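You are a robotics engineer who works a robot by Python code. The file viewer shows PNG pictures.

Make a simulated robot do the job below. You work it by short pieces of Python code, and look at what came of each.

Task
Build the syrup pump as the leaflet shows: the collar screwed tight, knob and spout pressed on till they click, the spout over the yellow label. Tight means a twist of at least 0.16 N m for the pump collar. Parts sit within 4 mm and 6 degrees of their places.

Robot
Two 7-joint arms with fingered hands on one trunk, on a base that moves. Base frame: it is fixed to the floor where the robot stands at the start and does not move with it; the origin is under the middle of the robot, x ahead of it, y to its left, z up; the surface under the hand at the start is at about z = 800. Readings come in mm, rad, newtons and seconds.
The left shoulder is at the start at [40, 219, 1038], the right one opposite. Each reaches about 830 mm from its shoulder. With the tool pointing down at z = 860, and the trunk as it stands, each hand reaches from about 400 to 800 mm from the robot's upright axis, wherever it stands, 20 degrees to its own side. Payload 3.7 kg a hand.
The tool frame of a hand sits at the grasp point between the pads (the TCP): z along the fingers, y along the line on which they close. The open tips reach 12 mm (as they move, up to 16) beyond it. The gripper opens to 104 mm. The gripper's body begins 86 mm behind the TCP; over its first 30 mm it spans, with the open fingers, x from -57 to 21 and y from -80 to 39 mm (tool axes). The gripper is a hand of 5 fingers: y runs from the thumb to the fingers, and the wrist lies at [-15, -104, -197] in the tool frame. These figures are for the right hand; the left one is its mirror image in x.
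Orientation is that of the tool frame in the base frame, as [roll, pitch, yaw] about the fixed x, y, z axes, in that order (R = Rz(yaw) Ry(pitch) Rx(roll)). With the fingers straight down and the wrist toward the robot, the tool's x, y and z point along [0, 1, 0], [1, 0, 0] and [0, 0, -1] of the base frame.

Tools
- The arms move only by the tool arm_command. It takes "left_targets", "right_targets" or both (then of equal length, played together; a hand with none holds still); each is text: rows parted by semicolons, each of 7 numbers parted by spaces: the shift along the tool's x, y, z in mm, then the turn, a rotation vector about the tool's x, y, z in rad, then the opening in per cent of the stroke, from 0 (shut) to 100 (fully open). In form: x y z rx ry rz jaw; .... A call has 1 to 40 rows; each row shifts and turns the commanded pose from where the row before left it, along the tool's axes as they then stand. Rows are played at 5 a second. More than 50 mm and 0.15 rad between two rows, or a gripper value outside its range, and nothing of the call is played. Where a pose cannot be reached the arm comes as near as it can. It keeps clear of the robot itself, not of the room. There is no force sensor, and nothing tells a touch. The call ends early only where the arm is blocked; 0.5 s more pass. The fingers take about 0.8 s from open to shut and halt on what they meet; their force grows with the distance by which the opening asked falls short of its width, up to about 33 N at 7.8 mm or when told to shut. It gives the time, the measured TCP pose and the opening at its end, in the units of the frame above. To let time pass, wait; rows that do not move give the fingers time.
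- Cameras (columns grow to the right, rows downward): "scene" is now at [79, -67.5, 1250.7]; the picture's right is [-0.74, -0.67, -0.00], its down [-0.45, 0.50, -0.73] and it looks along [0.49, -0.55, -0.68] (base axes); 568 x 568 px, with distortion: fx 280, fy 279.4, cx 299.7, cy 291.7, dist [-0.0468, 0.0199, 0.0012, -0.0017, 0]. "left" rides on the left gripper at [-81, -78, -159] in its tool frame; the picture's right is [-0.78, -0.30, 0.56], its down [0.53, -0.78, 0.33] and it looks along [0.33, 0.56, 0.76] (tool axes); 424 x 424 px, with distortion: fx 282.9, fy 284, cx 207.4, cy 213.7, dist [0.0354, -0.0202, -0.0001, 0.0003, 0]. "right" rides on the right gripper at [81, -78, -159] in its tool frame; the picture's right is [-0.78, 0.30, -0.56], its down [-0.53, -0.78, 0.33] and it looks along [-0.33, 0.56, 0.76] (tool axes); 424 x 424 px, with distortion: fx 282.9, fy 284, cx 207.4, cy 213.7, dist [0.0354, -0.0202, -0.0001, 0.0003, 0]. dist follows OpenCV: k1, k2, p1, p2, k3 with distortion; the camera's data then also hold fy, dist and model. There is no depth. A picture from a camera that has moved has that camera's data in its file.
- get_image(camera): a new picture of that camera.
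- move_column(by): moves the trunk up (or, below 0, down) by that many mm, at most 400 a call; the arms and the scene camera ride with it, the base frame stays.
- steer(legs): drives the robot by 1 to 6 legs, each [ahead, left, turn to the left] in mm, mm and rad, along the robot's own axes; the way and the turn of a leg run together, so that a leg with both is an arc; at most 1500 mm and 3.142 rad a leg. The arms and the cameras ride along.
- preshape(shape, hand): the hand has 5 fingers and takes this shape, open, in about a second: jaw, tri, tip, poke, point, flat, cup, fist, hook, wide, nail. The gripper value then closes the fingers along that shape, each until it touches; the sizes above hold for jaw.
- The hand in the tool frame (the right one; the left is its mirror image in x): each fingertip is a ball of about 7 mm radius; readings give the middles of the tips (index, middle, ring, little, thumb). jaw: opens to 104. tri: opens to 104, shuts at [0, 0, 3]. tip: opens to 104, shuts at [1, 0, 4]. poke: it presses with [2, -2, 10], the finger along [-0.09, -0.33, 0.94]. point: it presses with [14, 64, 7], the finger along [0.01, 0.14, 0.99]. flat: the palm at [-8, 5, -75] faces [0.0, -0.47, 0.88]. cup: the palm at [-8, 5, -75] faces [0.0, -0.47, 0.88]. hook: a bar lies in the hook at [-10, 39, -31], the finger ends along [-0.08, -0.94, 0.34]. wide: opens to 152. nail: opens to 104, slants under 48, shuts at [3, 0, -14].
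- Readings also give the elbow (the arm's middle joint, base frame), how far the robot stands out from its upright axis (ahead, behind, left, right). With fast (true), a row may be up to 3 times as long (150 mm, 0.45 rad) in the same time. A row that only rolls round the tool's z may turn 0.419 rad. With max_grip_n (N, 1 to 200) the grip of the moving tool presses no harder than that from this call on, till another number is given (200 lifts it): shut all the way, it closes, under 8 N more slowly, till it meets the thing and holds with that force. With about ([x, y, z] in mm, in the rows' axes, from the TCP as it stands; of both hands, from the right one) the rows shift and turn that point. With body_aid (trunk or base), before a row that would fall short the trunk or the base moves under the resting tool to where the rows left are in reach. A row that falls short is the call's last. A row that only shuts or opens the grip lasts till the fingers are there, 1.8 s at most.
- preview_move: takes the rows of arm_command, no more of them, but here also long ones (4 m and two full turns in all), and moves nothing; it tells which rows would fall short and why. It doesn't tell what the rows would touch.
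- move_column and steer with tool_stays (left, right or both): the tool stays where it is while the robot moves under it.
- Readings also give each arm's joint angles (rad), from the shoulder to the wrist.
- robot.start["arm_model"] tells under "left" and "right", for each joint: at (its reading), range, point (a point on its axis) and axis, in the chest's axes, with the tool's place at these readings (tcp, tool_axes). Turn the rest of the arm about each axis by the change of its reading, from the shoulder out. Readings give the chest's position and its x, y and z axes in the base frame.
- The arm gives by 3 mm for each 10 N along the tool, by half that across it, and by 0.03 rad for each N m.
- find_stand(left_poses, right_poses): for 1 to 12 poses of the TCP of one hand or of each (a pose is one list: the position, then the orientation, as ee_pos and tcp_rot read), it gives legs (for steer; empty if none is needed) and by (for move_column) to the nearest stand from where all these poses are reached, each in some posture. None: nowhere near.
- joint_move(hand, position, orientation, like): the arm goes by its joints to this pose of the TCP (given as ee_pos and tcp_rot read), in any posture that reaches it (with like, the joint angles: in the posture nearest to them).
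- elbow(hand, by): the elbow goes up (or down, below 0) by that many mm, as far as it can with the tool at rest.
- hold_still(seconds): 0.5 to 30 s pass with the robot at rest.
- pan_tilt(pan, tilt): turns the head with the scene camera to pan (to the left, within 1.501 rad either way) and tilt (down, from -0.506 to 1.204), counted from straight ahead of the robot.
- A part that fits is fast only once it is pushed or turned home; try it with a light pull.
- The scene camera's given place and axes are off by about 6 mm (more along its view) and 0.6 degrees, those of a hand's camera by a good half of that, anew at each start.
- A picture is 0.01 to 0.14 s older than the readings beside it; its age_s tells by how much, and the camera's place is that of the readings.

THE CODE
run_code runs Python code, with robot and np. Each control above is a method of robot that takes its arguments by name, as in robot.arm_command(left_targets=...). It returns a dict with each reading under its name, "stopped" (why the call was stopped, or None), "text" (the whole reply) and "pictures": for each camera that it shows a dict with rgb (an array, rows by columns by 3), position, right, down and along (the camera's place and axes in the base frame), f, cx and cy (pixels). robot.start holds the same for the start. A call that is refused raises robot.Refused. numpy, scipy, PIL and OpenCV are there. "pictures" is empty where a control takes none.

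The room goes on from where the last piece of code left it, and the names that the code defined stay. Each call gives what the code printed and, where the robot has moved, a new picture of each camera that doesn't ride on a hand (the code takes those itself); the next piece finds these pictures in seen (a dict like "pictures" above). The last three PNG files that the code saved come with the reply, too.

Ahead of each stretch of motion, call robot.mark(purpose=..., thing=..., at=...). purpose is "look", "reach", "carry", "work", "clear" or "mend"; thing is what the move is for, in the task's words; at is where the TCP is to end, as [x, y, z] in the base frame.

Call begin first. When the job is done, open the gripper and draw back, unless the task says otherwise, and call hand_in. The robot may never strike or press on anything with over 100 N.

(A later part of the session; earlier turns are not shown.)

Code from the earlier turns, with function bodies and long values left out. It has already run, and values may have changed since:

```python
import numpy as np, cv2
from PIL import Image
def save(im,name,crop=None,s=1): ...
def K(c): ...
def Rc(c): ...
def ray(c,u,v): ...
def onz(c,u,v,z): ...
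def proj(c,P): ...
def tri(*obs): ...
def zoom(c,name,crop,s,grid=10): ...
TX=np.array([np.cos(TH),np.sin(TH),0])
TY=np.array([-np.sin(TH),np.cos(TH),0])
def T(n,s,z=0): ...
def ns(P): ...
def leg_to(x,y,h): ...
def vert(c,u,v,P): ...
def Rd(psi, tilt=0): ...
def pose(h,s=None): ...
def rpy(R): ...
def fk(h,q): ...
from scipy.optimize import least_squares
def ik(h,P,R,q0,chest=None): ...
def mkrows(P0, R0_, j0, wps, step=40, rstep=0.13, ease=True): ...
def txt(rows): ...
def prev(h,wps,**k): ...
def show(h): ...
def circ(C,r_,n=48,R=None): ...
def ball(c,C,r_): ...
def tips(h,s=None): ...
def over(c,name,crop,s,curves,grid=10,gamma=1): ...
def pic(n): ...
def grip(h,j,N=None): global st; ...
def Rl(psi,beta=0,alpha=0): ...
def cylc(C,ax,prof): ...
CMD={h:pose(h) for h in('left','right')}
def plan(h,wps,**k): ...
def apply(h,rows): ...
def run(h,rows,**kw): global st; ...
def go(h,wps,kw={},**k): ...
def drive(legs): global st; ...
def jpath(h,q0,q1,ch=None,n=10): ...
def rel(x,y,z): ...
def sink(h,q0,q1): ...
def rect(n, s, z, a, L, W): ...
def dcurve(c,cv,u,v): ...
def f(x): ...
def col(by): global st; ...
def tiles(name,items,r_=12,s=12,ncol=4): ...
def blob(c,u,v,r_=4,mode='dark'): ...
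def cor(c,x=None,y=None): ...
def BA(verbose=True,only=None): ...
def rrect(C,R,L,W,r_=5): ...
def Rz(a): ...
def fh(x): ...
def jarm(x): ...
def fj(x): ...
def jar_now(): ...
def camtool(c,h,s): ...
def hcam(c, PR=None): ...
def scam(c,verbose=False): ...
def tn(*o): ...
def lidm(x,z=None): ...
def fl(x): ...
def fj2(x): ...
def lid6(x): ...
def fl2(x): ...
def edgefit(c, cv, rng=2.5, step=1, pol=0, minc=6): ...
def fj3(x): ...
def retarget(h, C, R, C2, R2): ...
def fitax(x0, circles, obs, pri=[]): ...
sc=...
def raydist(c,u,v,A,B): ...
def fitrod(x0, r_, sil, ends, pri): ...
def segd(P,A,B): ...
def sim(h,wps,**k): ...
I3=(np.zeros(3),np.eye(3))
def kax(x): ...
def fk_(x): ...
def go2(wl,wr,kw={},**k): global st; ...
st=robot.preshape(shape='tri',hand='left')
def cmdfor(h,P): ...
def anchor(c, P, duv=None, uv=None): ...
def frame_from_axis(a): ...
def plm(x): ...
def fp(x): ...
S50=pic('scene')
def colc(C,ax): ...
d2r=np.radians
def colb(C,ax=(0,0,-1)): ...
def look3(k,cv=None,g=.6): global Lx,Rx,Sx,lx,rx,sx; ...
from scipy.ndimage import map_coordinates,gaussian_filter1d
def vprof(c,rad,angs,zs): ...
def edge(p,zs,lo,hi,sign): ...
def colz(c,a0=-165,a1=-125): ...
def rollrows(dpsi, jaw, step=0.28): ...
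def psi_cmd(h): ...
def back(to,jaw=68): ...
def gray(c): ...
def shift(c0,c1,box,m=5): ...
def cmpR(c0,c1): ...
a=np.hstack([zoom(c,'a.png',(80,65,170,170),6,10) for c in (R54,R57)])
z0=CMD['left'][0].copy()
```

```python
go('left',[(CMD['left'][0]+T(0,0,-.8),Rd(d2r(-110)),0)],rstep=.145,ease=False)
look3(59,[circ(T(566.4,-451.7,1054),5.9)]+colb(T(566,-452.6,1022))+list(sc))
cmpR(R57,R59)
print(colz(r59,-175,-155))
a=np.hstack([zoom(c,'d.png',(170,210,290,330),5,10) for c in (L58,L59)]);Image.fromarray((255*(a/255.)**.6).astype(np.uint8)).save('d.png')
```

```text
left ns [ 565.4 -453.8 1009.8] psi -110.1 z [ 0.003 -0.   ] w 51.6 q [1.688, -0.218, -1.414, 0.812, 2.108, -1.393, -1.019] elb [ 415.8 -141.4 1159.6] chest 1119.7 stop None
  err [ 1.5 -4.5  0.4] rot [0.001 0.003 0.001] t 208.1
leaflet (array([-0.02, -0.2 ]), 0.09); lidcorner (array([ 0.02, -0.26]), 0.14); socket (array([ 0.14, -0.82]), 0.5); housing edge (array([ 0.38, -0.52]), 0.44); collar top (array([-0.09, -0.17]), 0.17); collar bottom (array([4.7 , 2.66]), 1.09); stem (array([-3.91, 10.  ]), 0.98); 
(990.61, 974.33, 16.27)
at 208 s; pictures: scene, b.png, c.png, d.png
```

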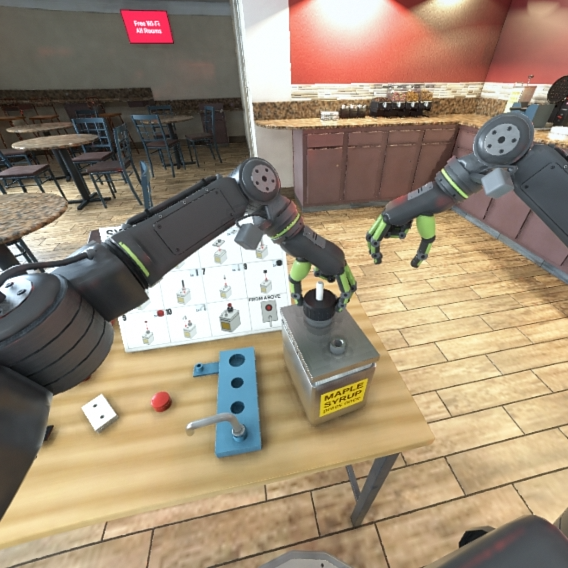

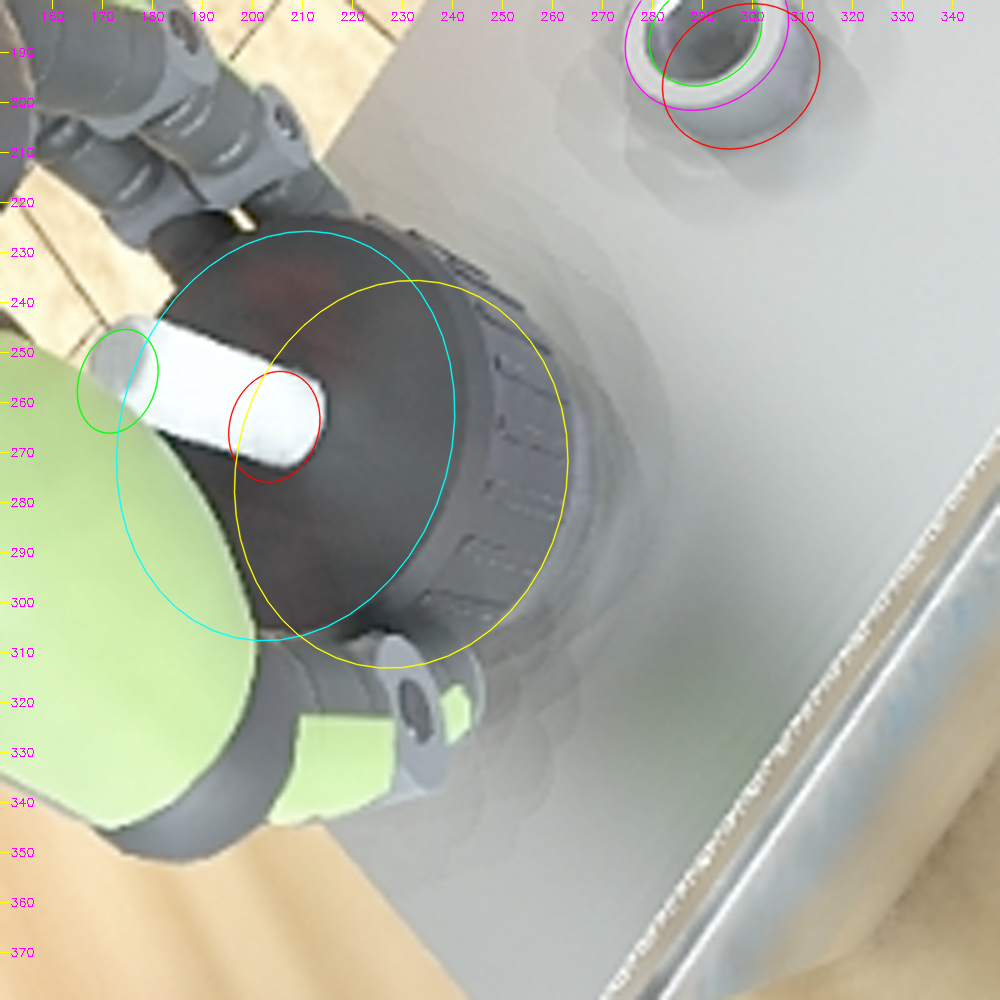

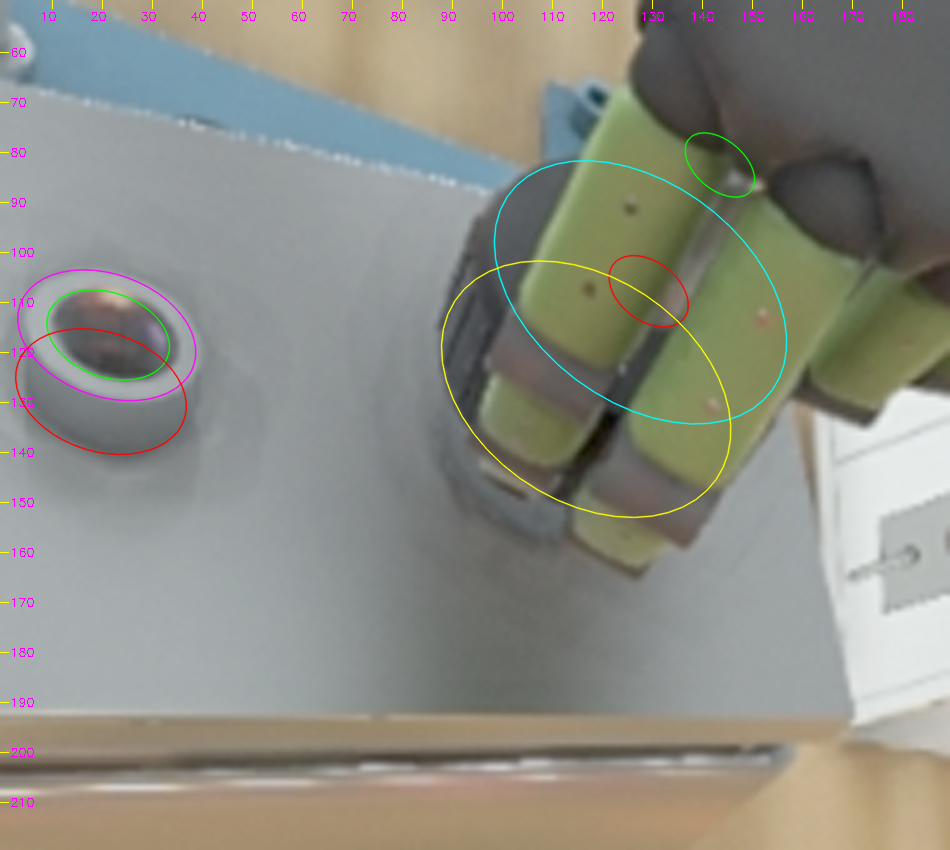

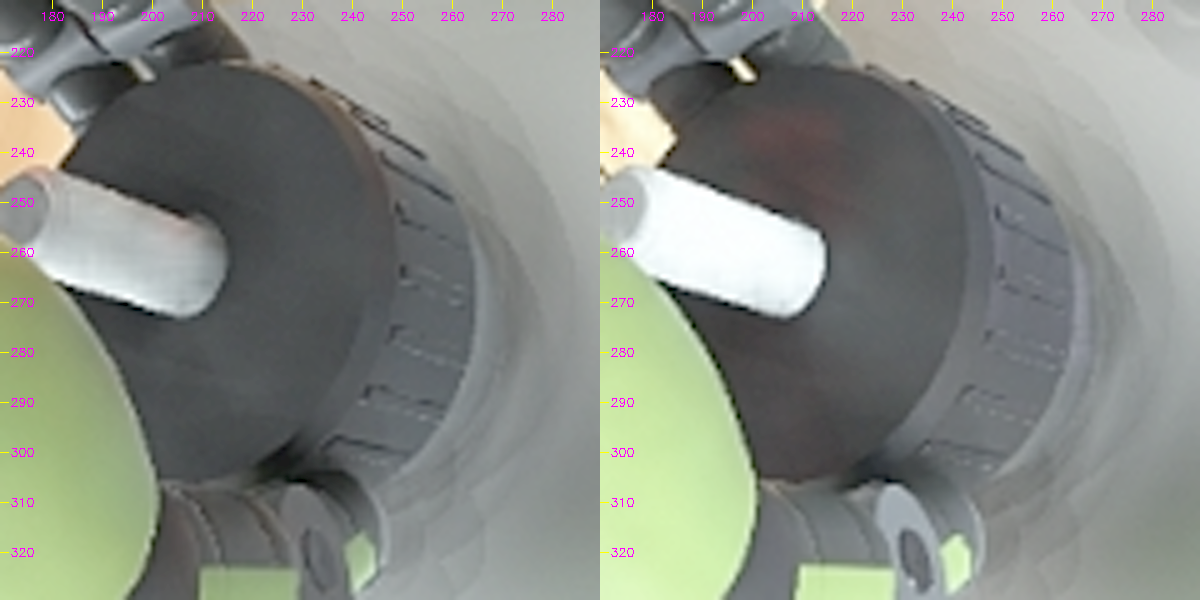

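```python
back(5,66)
look3(60,[circ(T(566.4,-451.7,1054),5.9)]+colb(T(566,-452.6,1021))+list(sc))
cmpR(R57,R60)
for k,c in (('54',r54),('57',r57),('60',r60)):
    print(k,colz(c,-175,-150),colz(c,-150,-120),colz(c,-120,-90))
```

```text
left ns [ 565.3 -451.4 1009.9] psi 5.2 z [-0.005 -0.002] w 69.2 q [1.901, -0.25, -1.614, 1.349, 1.267, -1.51, 1.576] elb [ 403.3 -154.4 1215.9] chest 1118.0 stop None
  err [ 1.4 -2.1  0.5] rot [ 0.006 -0.001 -0.004] t 211.3
leaflet (array([-0.21, -0.23]), 0.14); lidcorner (array([-0.27, -0.27]), 0.17); socket (array([-0.35, -0.68]), 0.17); housing edge (array([ 0.27, -0.55]), 0.41); collar top (array([-0.76,  0.01]), 0.19); collar bottom (array([-0.6 , -0.41]), 0.32); stem (array([-0.6 ,  0.82]), 0.82); 
54 (992.2, 973.93, 18.27) (992.31, 972.81, 19.5) (992.08, 972.52, 19.56)
57 (992.09, 974.18, 17.92) (992.2, 973.32, 18.88) (991.9, 973.6, 18.3)
60 (990.71, 973.94, 16.77) (991.2, 972.91, 18.29) (991.09, 972.91, 18.18)
at 211 s; pictures: scene, a.png, b.png, c.png
```

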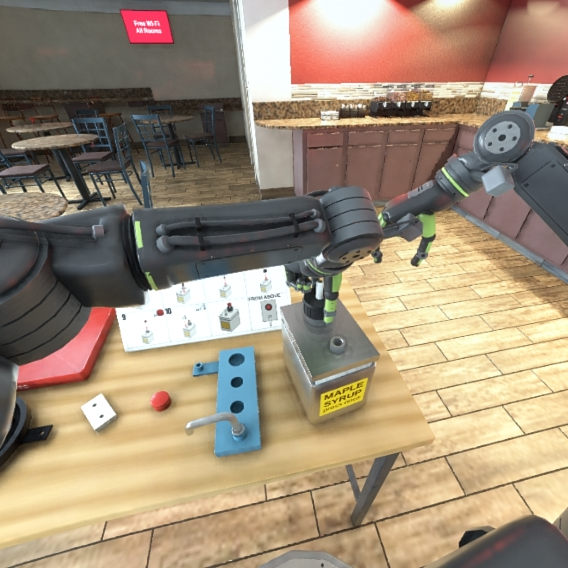

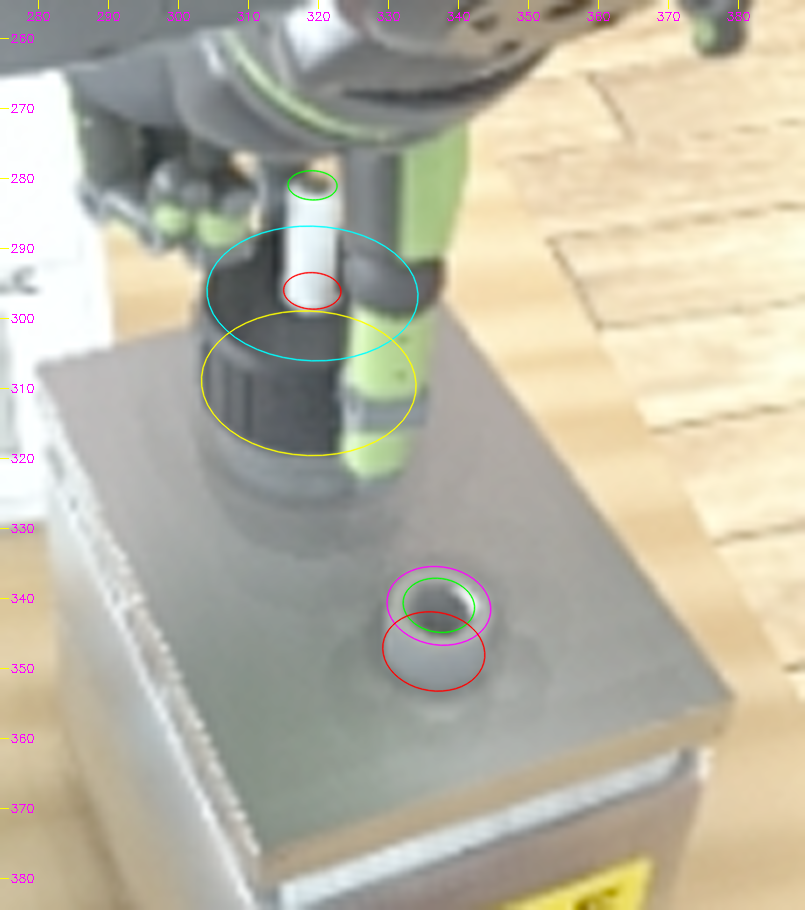

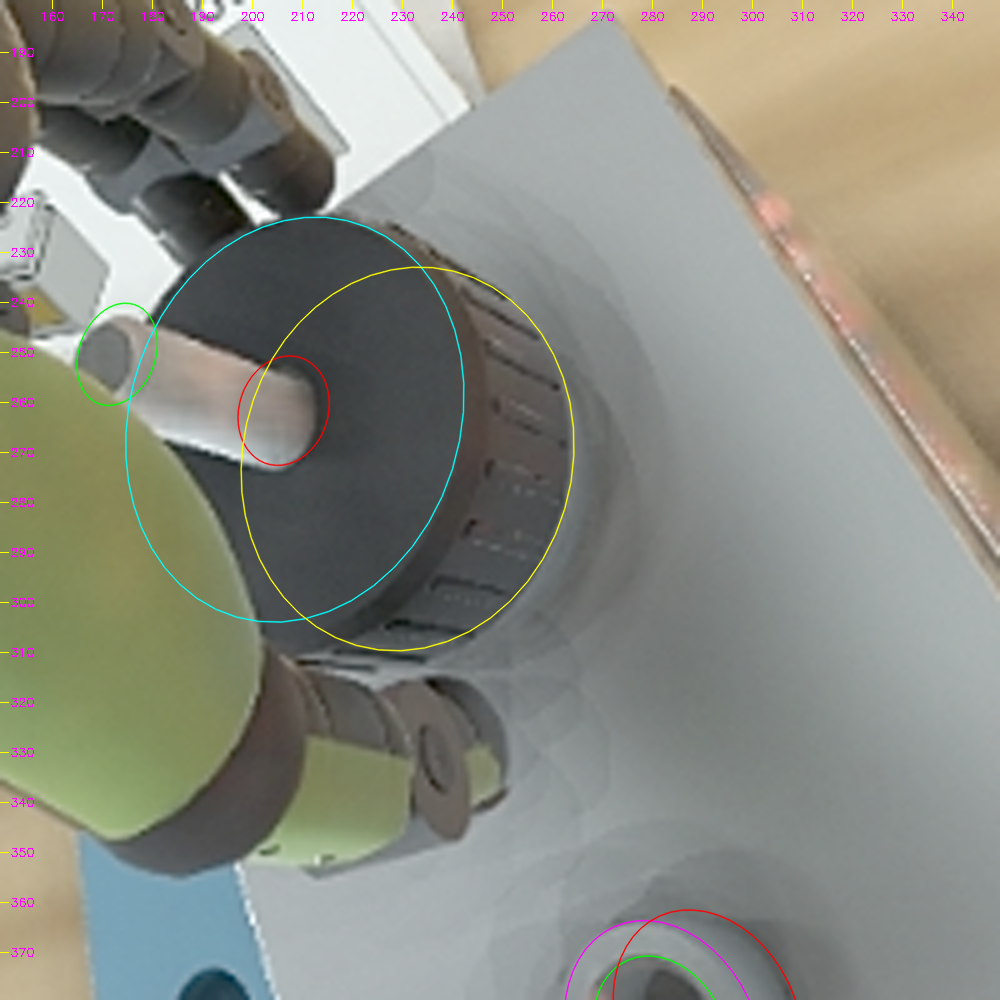

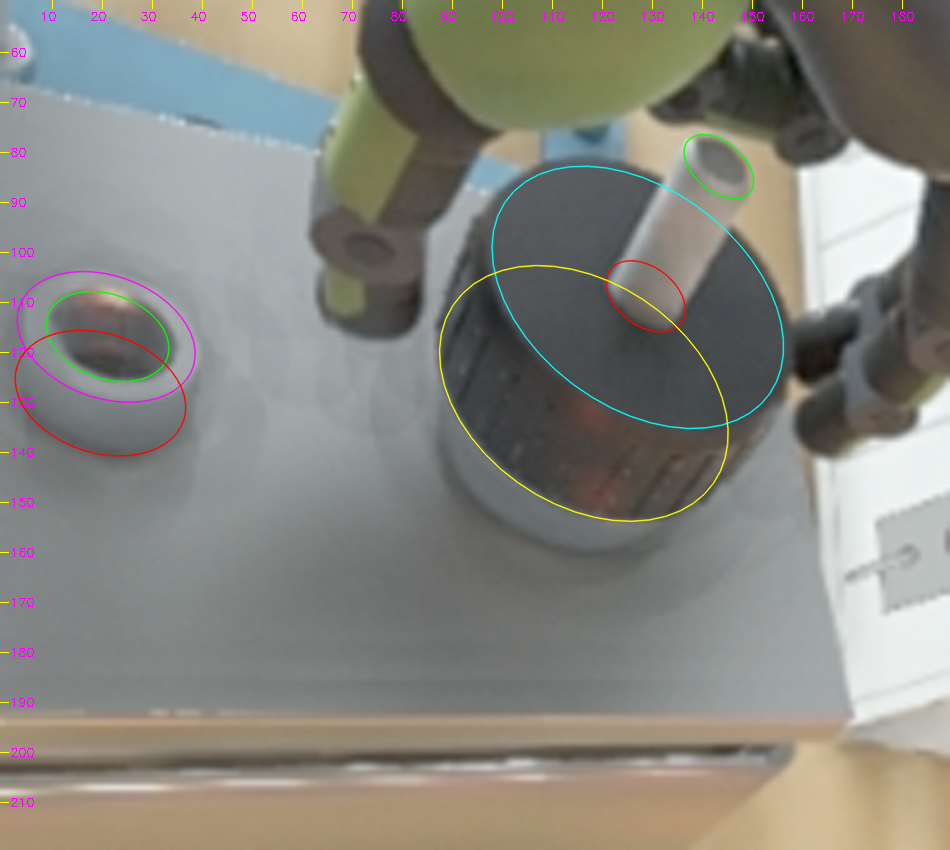

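```python
def stroke(k,F,to=-110,dz=-.9,step=.2):
    global La
    run('left',[[0,0,0,0,0,0,0]],max_grip_n=F);La=pic('left');globals()['La%d'%k]=La
    go('left',[(CMD['left'][0]+T(0,0,dz),Rd(d2r(to)),0)],rstep=.145,ease=True)
    look3(k,[circ(T(566.4,-451.7,1054),5.9)]+colb(T(566,-452.6,1021))+list(sc))
    print(colz(rx,-175,-155),'socket',shift(R57,Rx,(5,102,44,146)),'corner',shift(R57,Rx,(150,182,178,200)),'leaflet',shift(R57,Rx,(172,150,205,175)))
    a=np.hstack([zoom(c,'d.png',(170,210,290,330),5,10) for c in (La,Lx)]);Image.fromarray((255*(a/255.)**.6).astype(np.uint8)).save('d.png')
stroke(61,3.5)
```

```text
left ns [ 565.3 -451.5 1009.9] psi 4.9 z [-0.006  0.001] w 53.5 q [1.901, -0.25, -1.614, 1.347, 1.267, -1.508, 1.571] elb [ 403.3 -154.4 1215.9] chest 1118.0 stop None
  err [ 1.4 -2.2  0.5] rot [0.006 0.001 0.001] t 212.6
left ns [ 565.8 -452.4 1007.7] psi -109.7 z [-0.004  0.002] w 53.8 q [1.679, -0.213, -1.408, 0.822, 2.1, -1.391, -1.012] elb [ 420.2 -140.6 1157.6] chest 1120.0 stop None
  err [ 1.9 -3.1 -0.8] rot [ 0.001 -0.004 -0.005] t 216.2
(990.3, 974.63, 15.68) socket (array([-0.32, -1.22]), 0.5) corner (array([-0.17, -0.43]), 0.18) leaflet (array([-0.03, -0.36]), 0.12)
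at 216 s; pictures: scene, b.png, c.png, d.png
```

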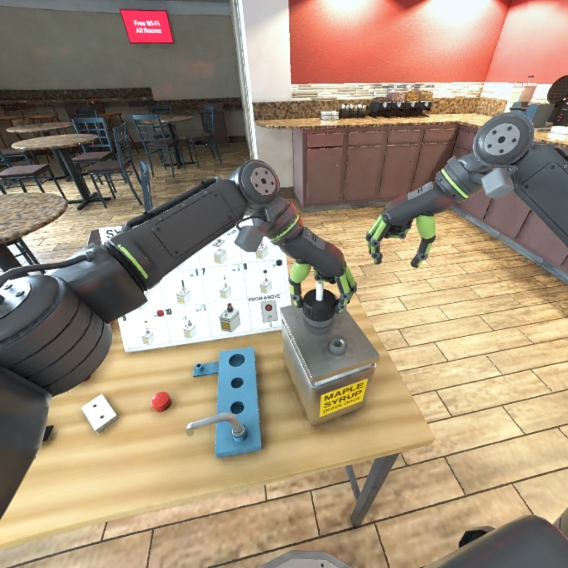

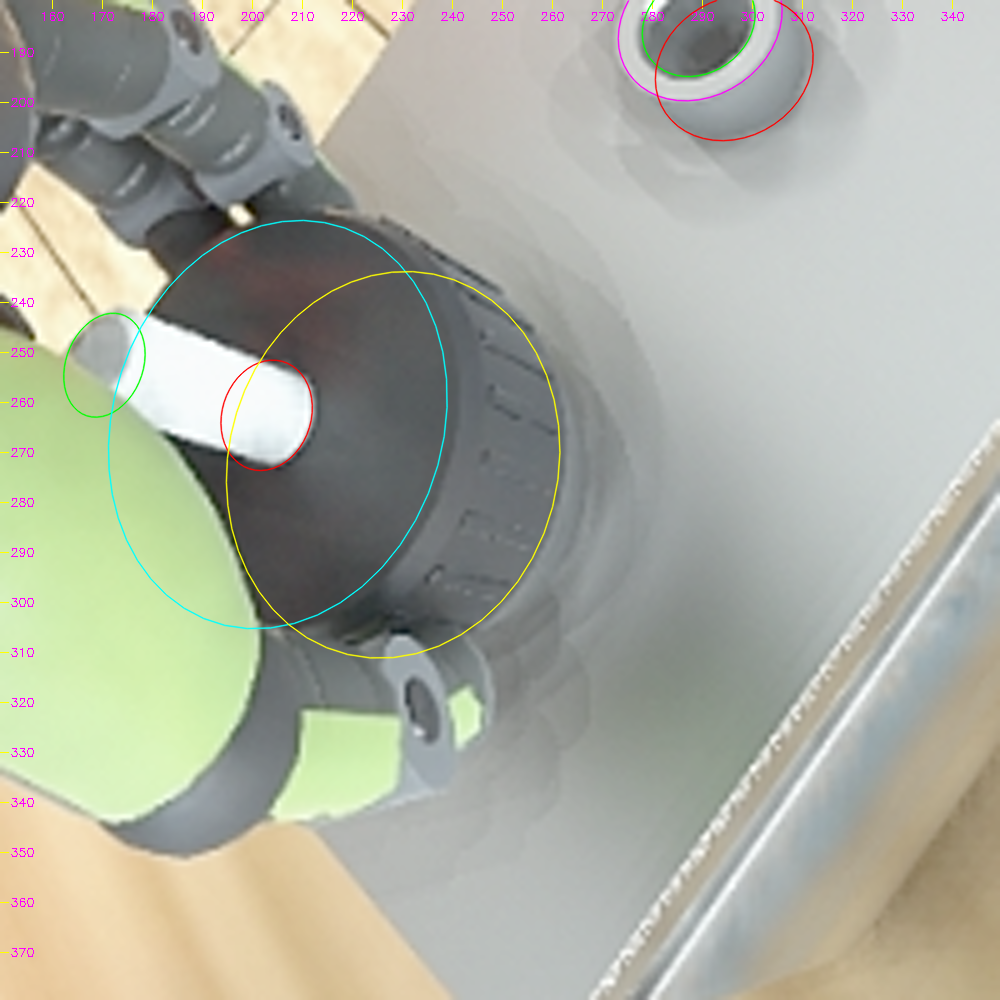

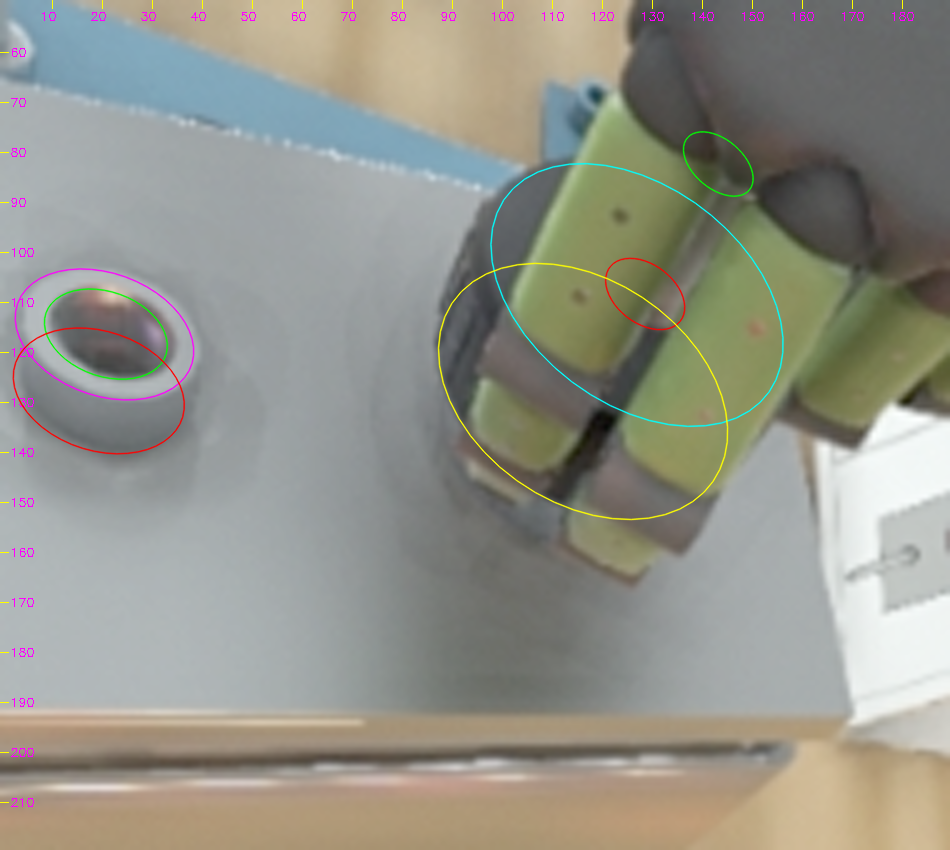

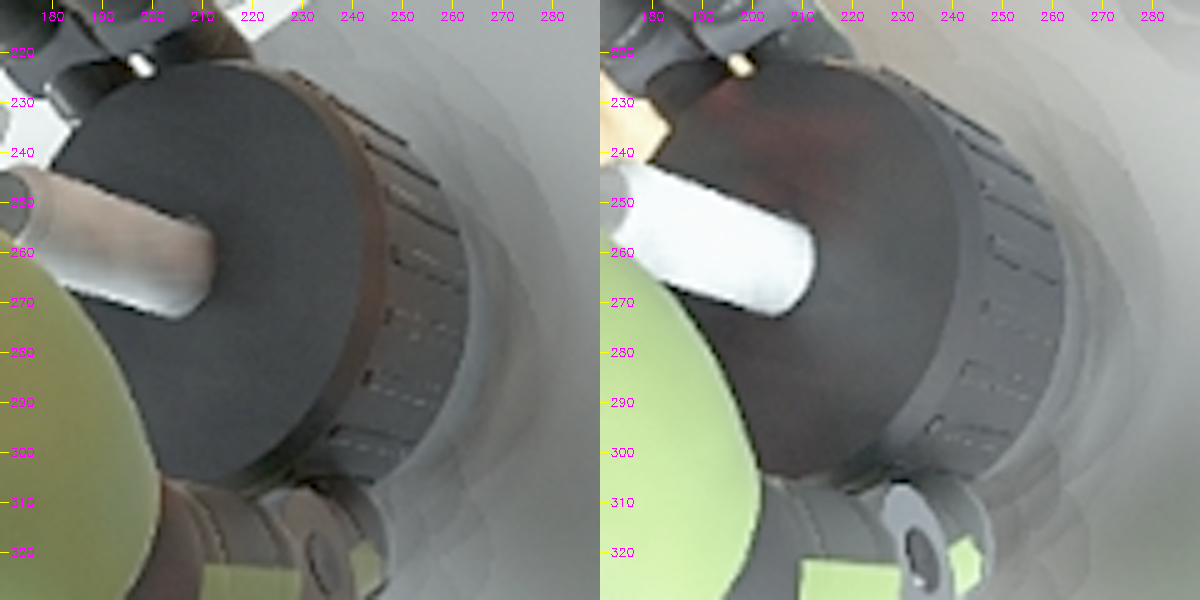

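```python
back(5,66)
look3(62,[circ(T(566.4,-451.7,1054),5.9)]+colb(T(566,-452.6,1020.3))+list(sc))
for k,c in (('54',r54),('57',r57),('60',r60),('62',r62)):
    print(k,colz(c,-175,-150),colz(c,-150,-120),colz(c,-120,-90))
a=np.hstack([zoom(c,'a.png',(80,65,170,170),5,10) for c in (R57,R60,R62)]);Image.fromarray((255*(a/255.)**.6).astype(np.uint8)).save('d.png')
```

```text
left ns [ 565.8 -451.5 1008.3] psi 5.5 z [ 0.002 -0.002] w 70.8 q [1.897, -0.248, -1.613, 1.354, 1.255, -1.513, 1.587] elb [ 407.8 -152.4 1217. ] chest 1118.4 stop None
  err [ 1.9 -2.2 -0.2] rot [-0.002 -0.002 -0.009] t 219.4
54 (992.2, 973.93, 18.27) (992.31, 972.81, 19.5) (992.08, 972.52, 19.56)
57 (992.09, 974.18, 17.92) (992.2, 973.32, 18.88) (991.9, 973.6, 18.3)
60 (990.71, 973.94, 16.77) (991.2, 972.91, 18.29) (991.09, 972.91, 18.18)
62 (990.2, 973.96, 16.24) (990.71, 972.82, 17.89) (990.69, 973.21, 17.48)
at 219 s; pictures: scene, c.png, a.png, d.png
```

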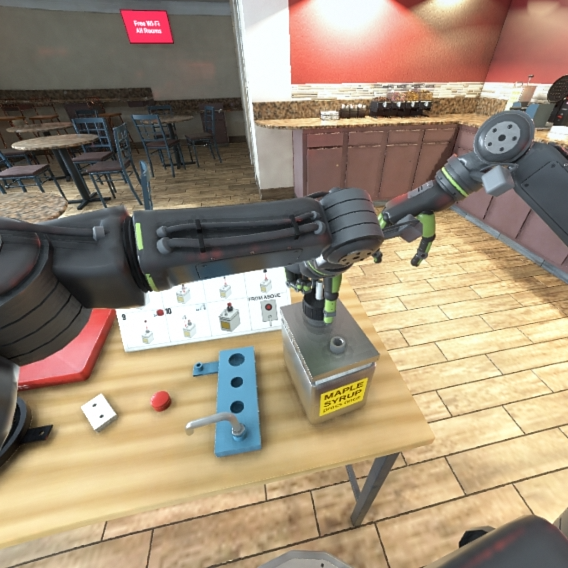

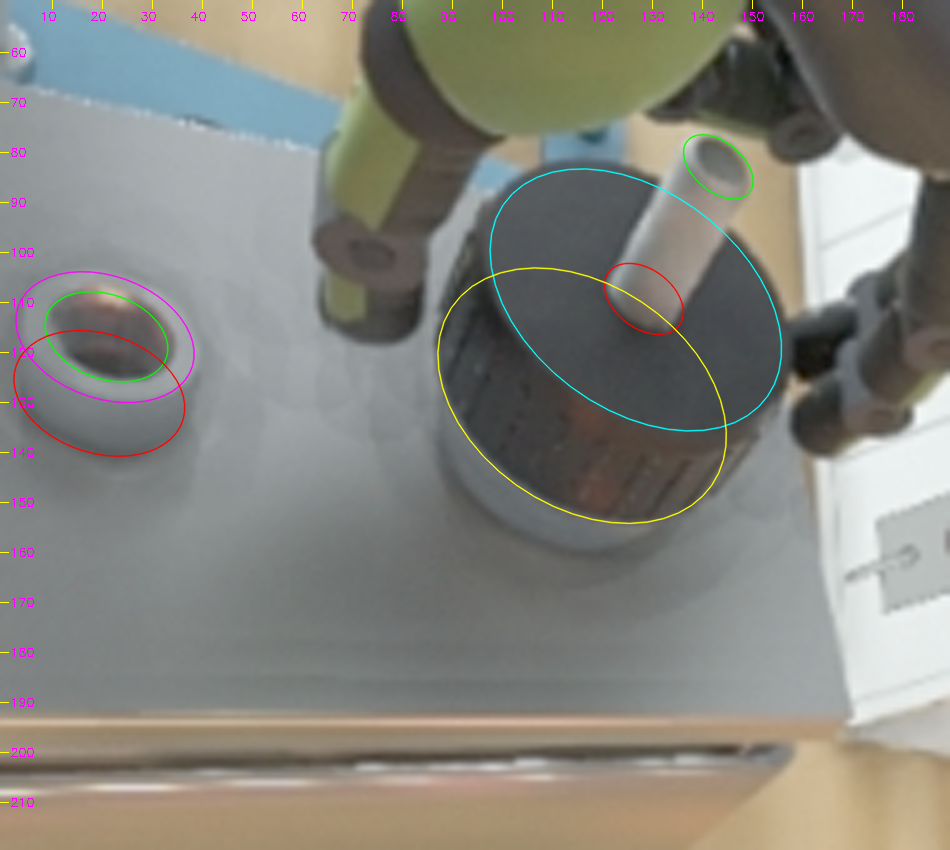

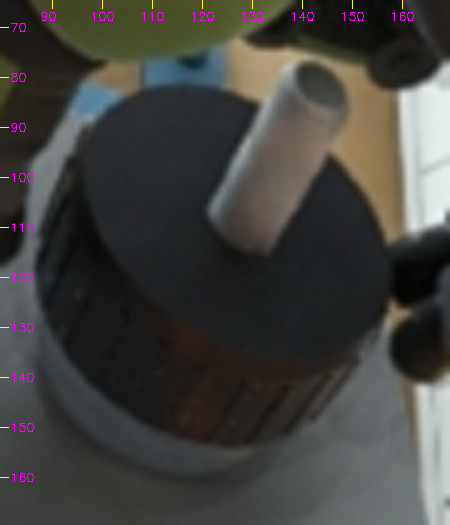

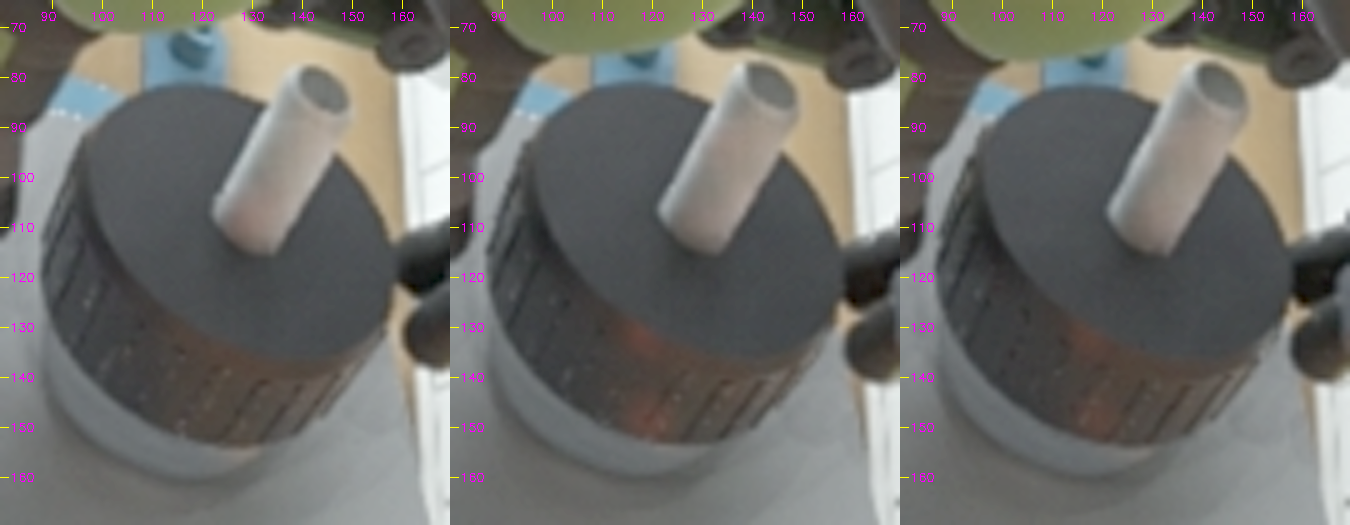

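```python
stroke(63,3.5,dz=-.6)
```

```text
left ns [ 566.  -451.8 1007.8] psi 5.2 z [ 0.001 -0.004] w 54.6 q [1.897, -0.25, -1.613, 1.353, 1.257, -1.511, 1.583] elb [ 407.8 -152.4 1217. ] chest 1118.3 stop None
  err [ 2.1 -2.5 -0.7] rot [-0.001 -0.004 -0.004] t 220.7
left ns [ 565.4 -451.8 1008.6] psi -110.0 z [-0.006 -0.004] w 52.7 q [1.677, -0.213, -1.41, 0.82, 2.107, -1.391, -1.016] elb [ 421.1 -142.7 1157.5] chest 1120.9 stop None
  err [ 1.5 -2.5  0.7] rot [-0.006 -0.004 -0.   ] t 224.4
(988.4, 974.25, 14.15) socket (array([-1.51, -2.32]), 0.49) corner (array([-0.51, -0.56]), 0.3) leaflet (array([-0.07, -0.38]), 0.13)
at 224 s; pictures: scene, b.png, c.png, d.png
```

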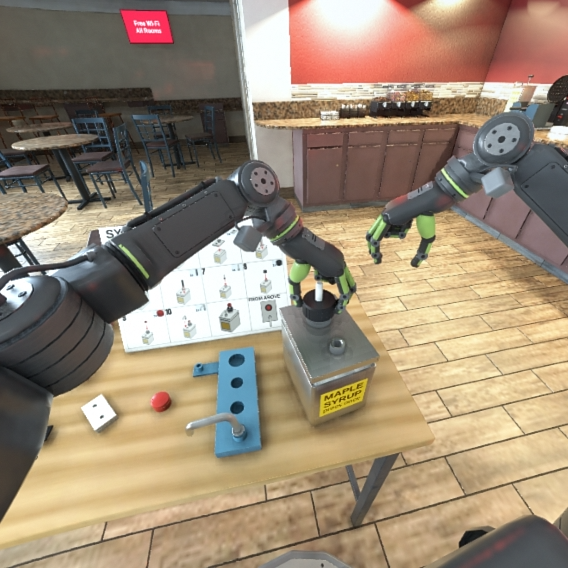

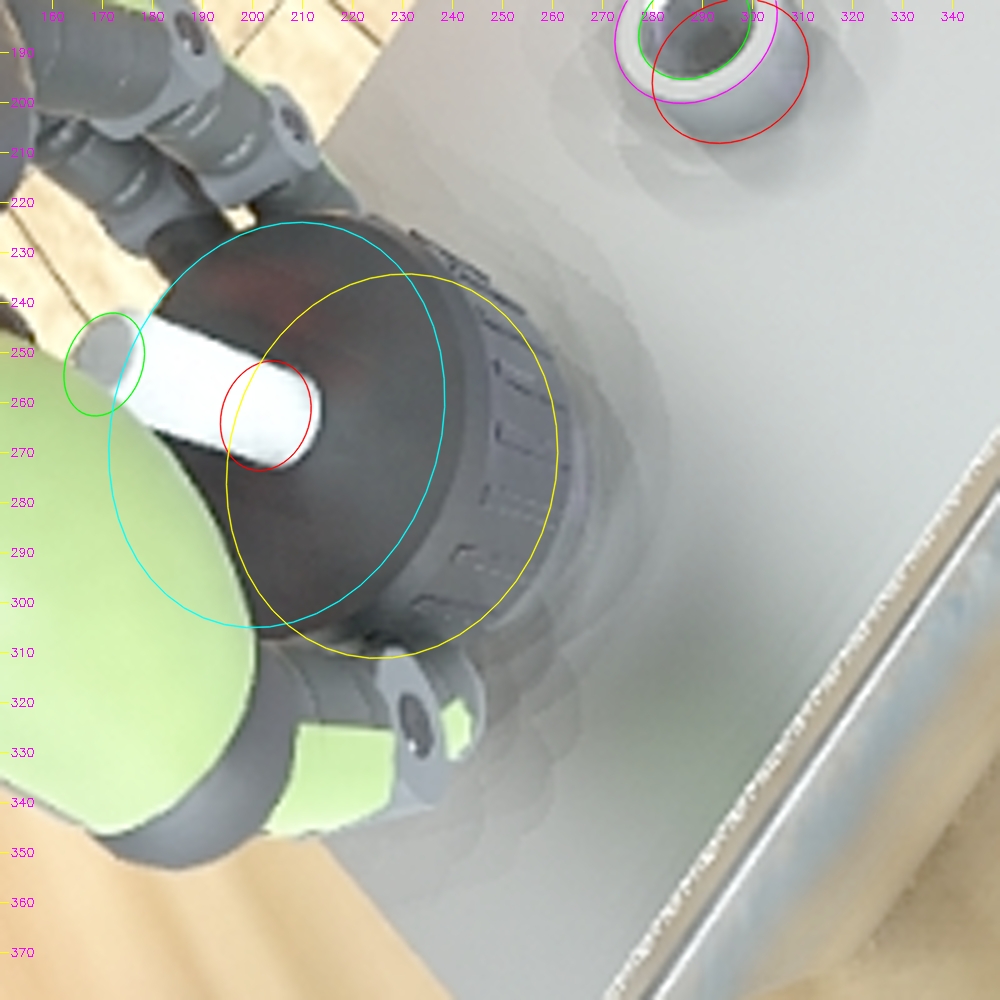

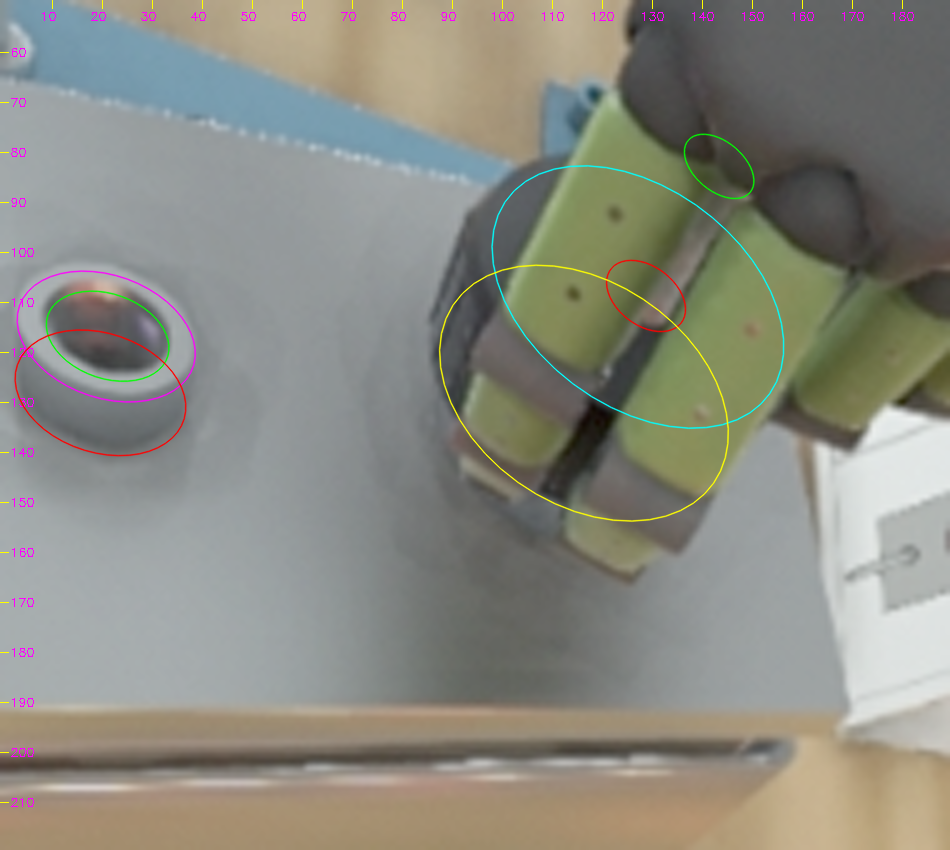

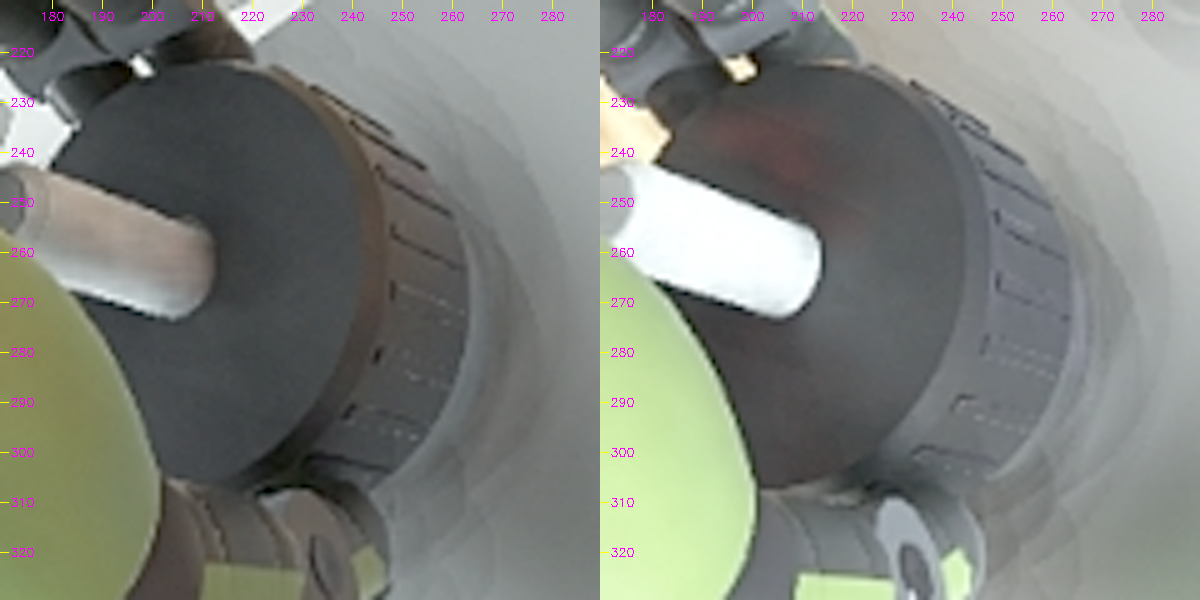

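```python
lt=hcam(La63,I3)
for uv in [(245.5,243.5),(248,255.5),(248,268),(245,280.5),(240,291.5),(231,301)]:
    p=onz(lt,*uv,-8.5);print(p.round(1),np.hypot(p[0]+.5,p[1]+.5).round(1),np.degrees(np.arctan2(p[1]+.5,p[0]+.5)).round(1))
print(ns(onz(r63,21+-1.5,117-2.3,986.3))-ns(onz(r63,21,117,986.3)))
for k,c in ((57,S57),(59,S59),(61,S61),(63,S63)):
    print(k,'label',shift(S50,c,(318,378,370,420)),'lid front',shift(S50,c,(362,345,384,366)),'sock',shift(S50,c,(328,333,348,355)),'rack',shift(S50,c,(210,430,266,460)),'table corner',shift(S50,c,(415,425,440,450)))
print(st['left_fingertips'])
```

```text
[-29.2  -0.7  -8.5] 28.7 -179.5
[-27.5  -8.5  -8.5] 28.2 -163.4
[-24.3 -15.5  -8.5] 28.1 -147.8
[-19.4 -21.3  -8.5] 28.1 -132.3
[-13.8 -25.7  -8.5] 28.5 -117.8
[ -6.  -28.1  -8.5] 28.1 -101.3
[-1.1  1.8  0. ]
57 label (array([-1.02,  0.74]), 0.2) lid front (array([-1.01,  0.49]), 0.41) sock (array([-1.32,  0.68]), 0.58) rack (array([-1.05,  0.67]), 0.27) table corner (array([-0.62,  0.51]), 0.26)
59 label (array([-0.91,  0.88]), 0.17) lid front (array([-1.14,  0.66]), 0.34) sock (array([-1.16,  1.24]), 0.7) rack (array([-0.82,  1.17]), 0.23) table corner (array([-0.44,  0.69]), 0.2)
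61 label (array([-0.96,  0.98]), 0.18) lid front (array([-1.21,  0.82]), 0.35) sock (array([-1.32,  1.31]), 0.69) rack (array([-0.85,  1.31]), 0.24) table corner (array([-0.48,  0.74]), 0.2)
63 label (array([-1.12,  0.9 ]), 0.17) lid front (array([-1.28,  0.79]), 0.43) sock (array([-1.66,  1.55]), 0.71) rack (array([-1.16,  1.11]), 0.23) table corner (array([-0.49,  0.68]), 0.21)
[[-9.3, 32.8, 4.5], [8.9, 32.0, 3.6], [24.5, -5.7, -61.0], [36.9, -7.0, -67.3], [1.3, -36.4, 2.6]]
at 224 s; pictures: none, as the robot has not moved
```

```python
back(5,66)
look3(64)
print(64,colz(r64,-175,-150),colz(r64,-150,-120),colz(r64,-120,-90),'socket',shift(R57,Rx,(5,102,44,146)),'leaflet',shift(R57,Rx,(172,150,205,175)))
def ribstrip(c,zt=-9):
    lt=hcam(c,I3);A=d2r(np.arange(-200,-85,.25));Z=np.arange(zt-4,zt+26,.25)
    AA,ZZ=np.meshgrid(A,Z);uv=proj(lt,np.c_[(-.5+28.3*np.cos(AA)).ravel(),(-.5+28.3*np.sin(AA)).ravel(),ZZ.ravel()])
    g=map_coordinates(gray(c),[uv[:,1],uv[:,0]],order=3).reshape(AA.shape);g=g/(cv2.GaussianBlur(g,(0,0),14)+2)
    return np.clip(128+400*(g-1),0,255).astype(np.uint8)
def ribs(cs,name='d.png'):
    a=cv2.resize(np.vstack([np.vstack([ribstrip(c),np.full((3,460),255,np.uint8)]) for c in cs]),None,fx=2,fy=1.5);a=cv2.cvtColor(a,cv2.COLOR_GRAY2RGB)
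    for x in range(0,920,120): cv2.line(a,(x,0),(x,a.shape[0]),(255,0,0),1)
    Image.fromarray(a).save(name)
def pieces(k,F,tos,dz=-.2,close=True,lim=3):
    if close: run('left',[[0,0,0,0,0,0,0]],max_grip_n=F)
    cs=[pic('left')];Ra=pic('right');globals()['Ls%d'%k]=cs
    for to in tos:
        go('left',[(CMD['left'][0]+T(0,0,dz),Rd(d2r(to)),0)],rstep=.14,ease=False)
        cs.append(pic('left'));Rb=pic('right');sh=shift(Ra,Rb,(5,102,44,146),8)[0]
        print('   socket',sh,'housing',shift(Ra,Rb,(130,198,162,215))[0],'tips',st['left_fingertips'][:2],st['left_fingertips'][4])
        if np.linalg.norm(sh)>lim: print('lid turned: stop');break
    look3(k,[circ(T(566.4,-451.7,1054),5.9)]+colb(T(566,-452.6,1020))+list(sc));ribs(cs)
pieces(65,3.5,(-33,-71,-110))
```

```text
left ns [ 565.  -451.7 1008.2] psi 5.3 z [0.    0.002] w 69.3 q [1.897, -0.255, -1.618, 1.349, 1.26, -1.513, 1.583] elb [ 406.1 -157.  1211.8] chest 1117.9 stop None
  err [ 1.1 -2.4  0.3] rot [-0.     0.002 -0.006] t 228.3
64 (988.0, 972.7, 15.31) (989.39, 972.01, 17.38) (989.71, 972.9, 16.81) socket (array([-1.56, -0.76]), 0.18) leaflet (array([-0.09,  0.01]), 0.08)
left ns [ 565.  -451.7 1008.2] psi 5.3 z [-0.002  0.002] w 53.4 q [1.897, -0.255, -1.618, 1.349, 1.26, -1.511, 1.581] elb [ 406.1 -157.  1211.8] chest 1117.9 stop None
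  err [ 1.1 -2.4  0.3] rot [ 0.002  0.002 -0.006] t 230.1
left ns [ 565.8 -451.6 1008.5] psi -32.8 z [0.004 0.002] w 53.4 q [1.81, -0.066, -1.55, 1.47, 1.3, -1.178, 0.927] elb [ 415.8  -94.8 1192.4] chest 1118.6 stop None
  err [ 1.9 -2.3  0.8] rot [-0.002  0.004 -0.003] t 231.5
   socket [0.62 0.17] housing [-0.12 -0.02] tips [[-9.4, 32.9, 3.1], [8.7, 33.5, 4.1]] [-1.0, -35.4, 2.5]
left ns [ 565.7 -453.  1007.5] psi -70.7 z [0.    0.003] w 53.2 q [1.702, -0.028, -1.454, 1.299, 1.686, -1.068, -0.031] elb [ 421.5  -84.9 1159.9] chest 1119.0 stop None
  err [ 1.8 -3.7  0. ] rot [ 0.003  0.001 -0.005] t 233.0
   socket [ 2.52 -0.13] housing [0.42 0.04] tips [[-9.4, 32.9, 3.1], [9.5, 33.3, 3.4]] [0.1, -34.6, 2.6]
left ns [ 566.  -453.4 1007.4] psi -109.7 z [-0.006 -0.003] w 53.3 q [1.693, -0.216, -1.424, 0.808, 2.126, -1.391, -1.019] elb [ 417.  -140.5 1158.5] chest 1115.9 stop None
  err [ 2.1 -4.1  0.1] rot [-0.005 -0.005 -0.006] t 234.3
   socket [ 2.27 -0.32] housing [-0.28 -0.08] tips [[-8.0, 33.4, 4.0], [9.5, 33.3, 3.4]] [0.1, -34.6, 2.6]
at 234 s; pictures: scene, b.png, c.png, d.png
```

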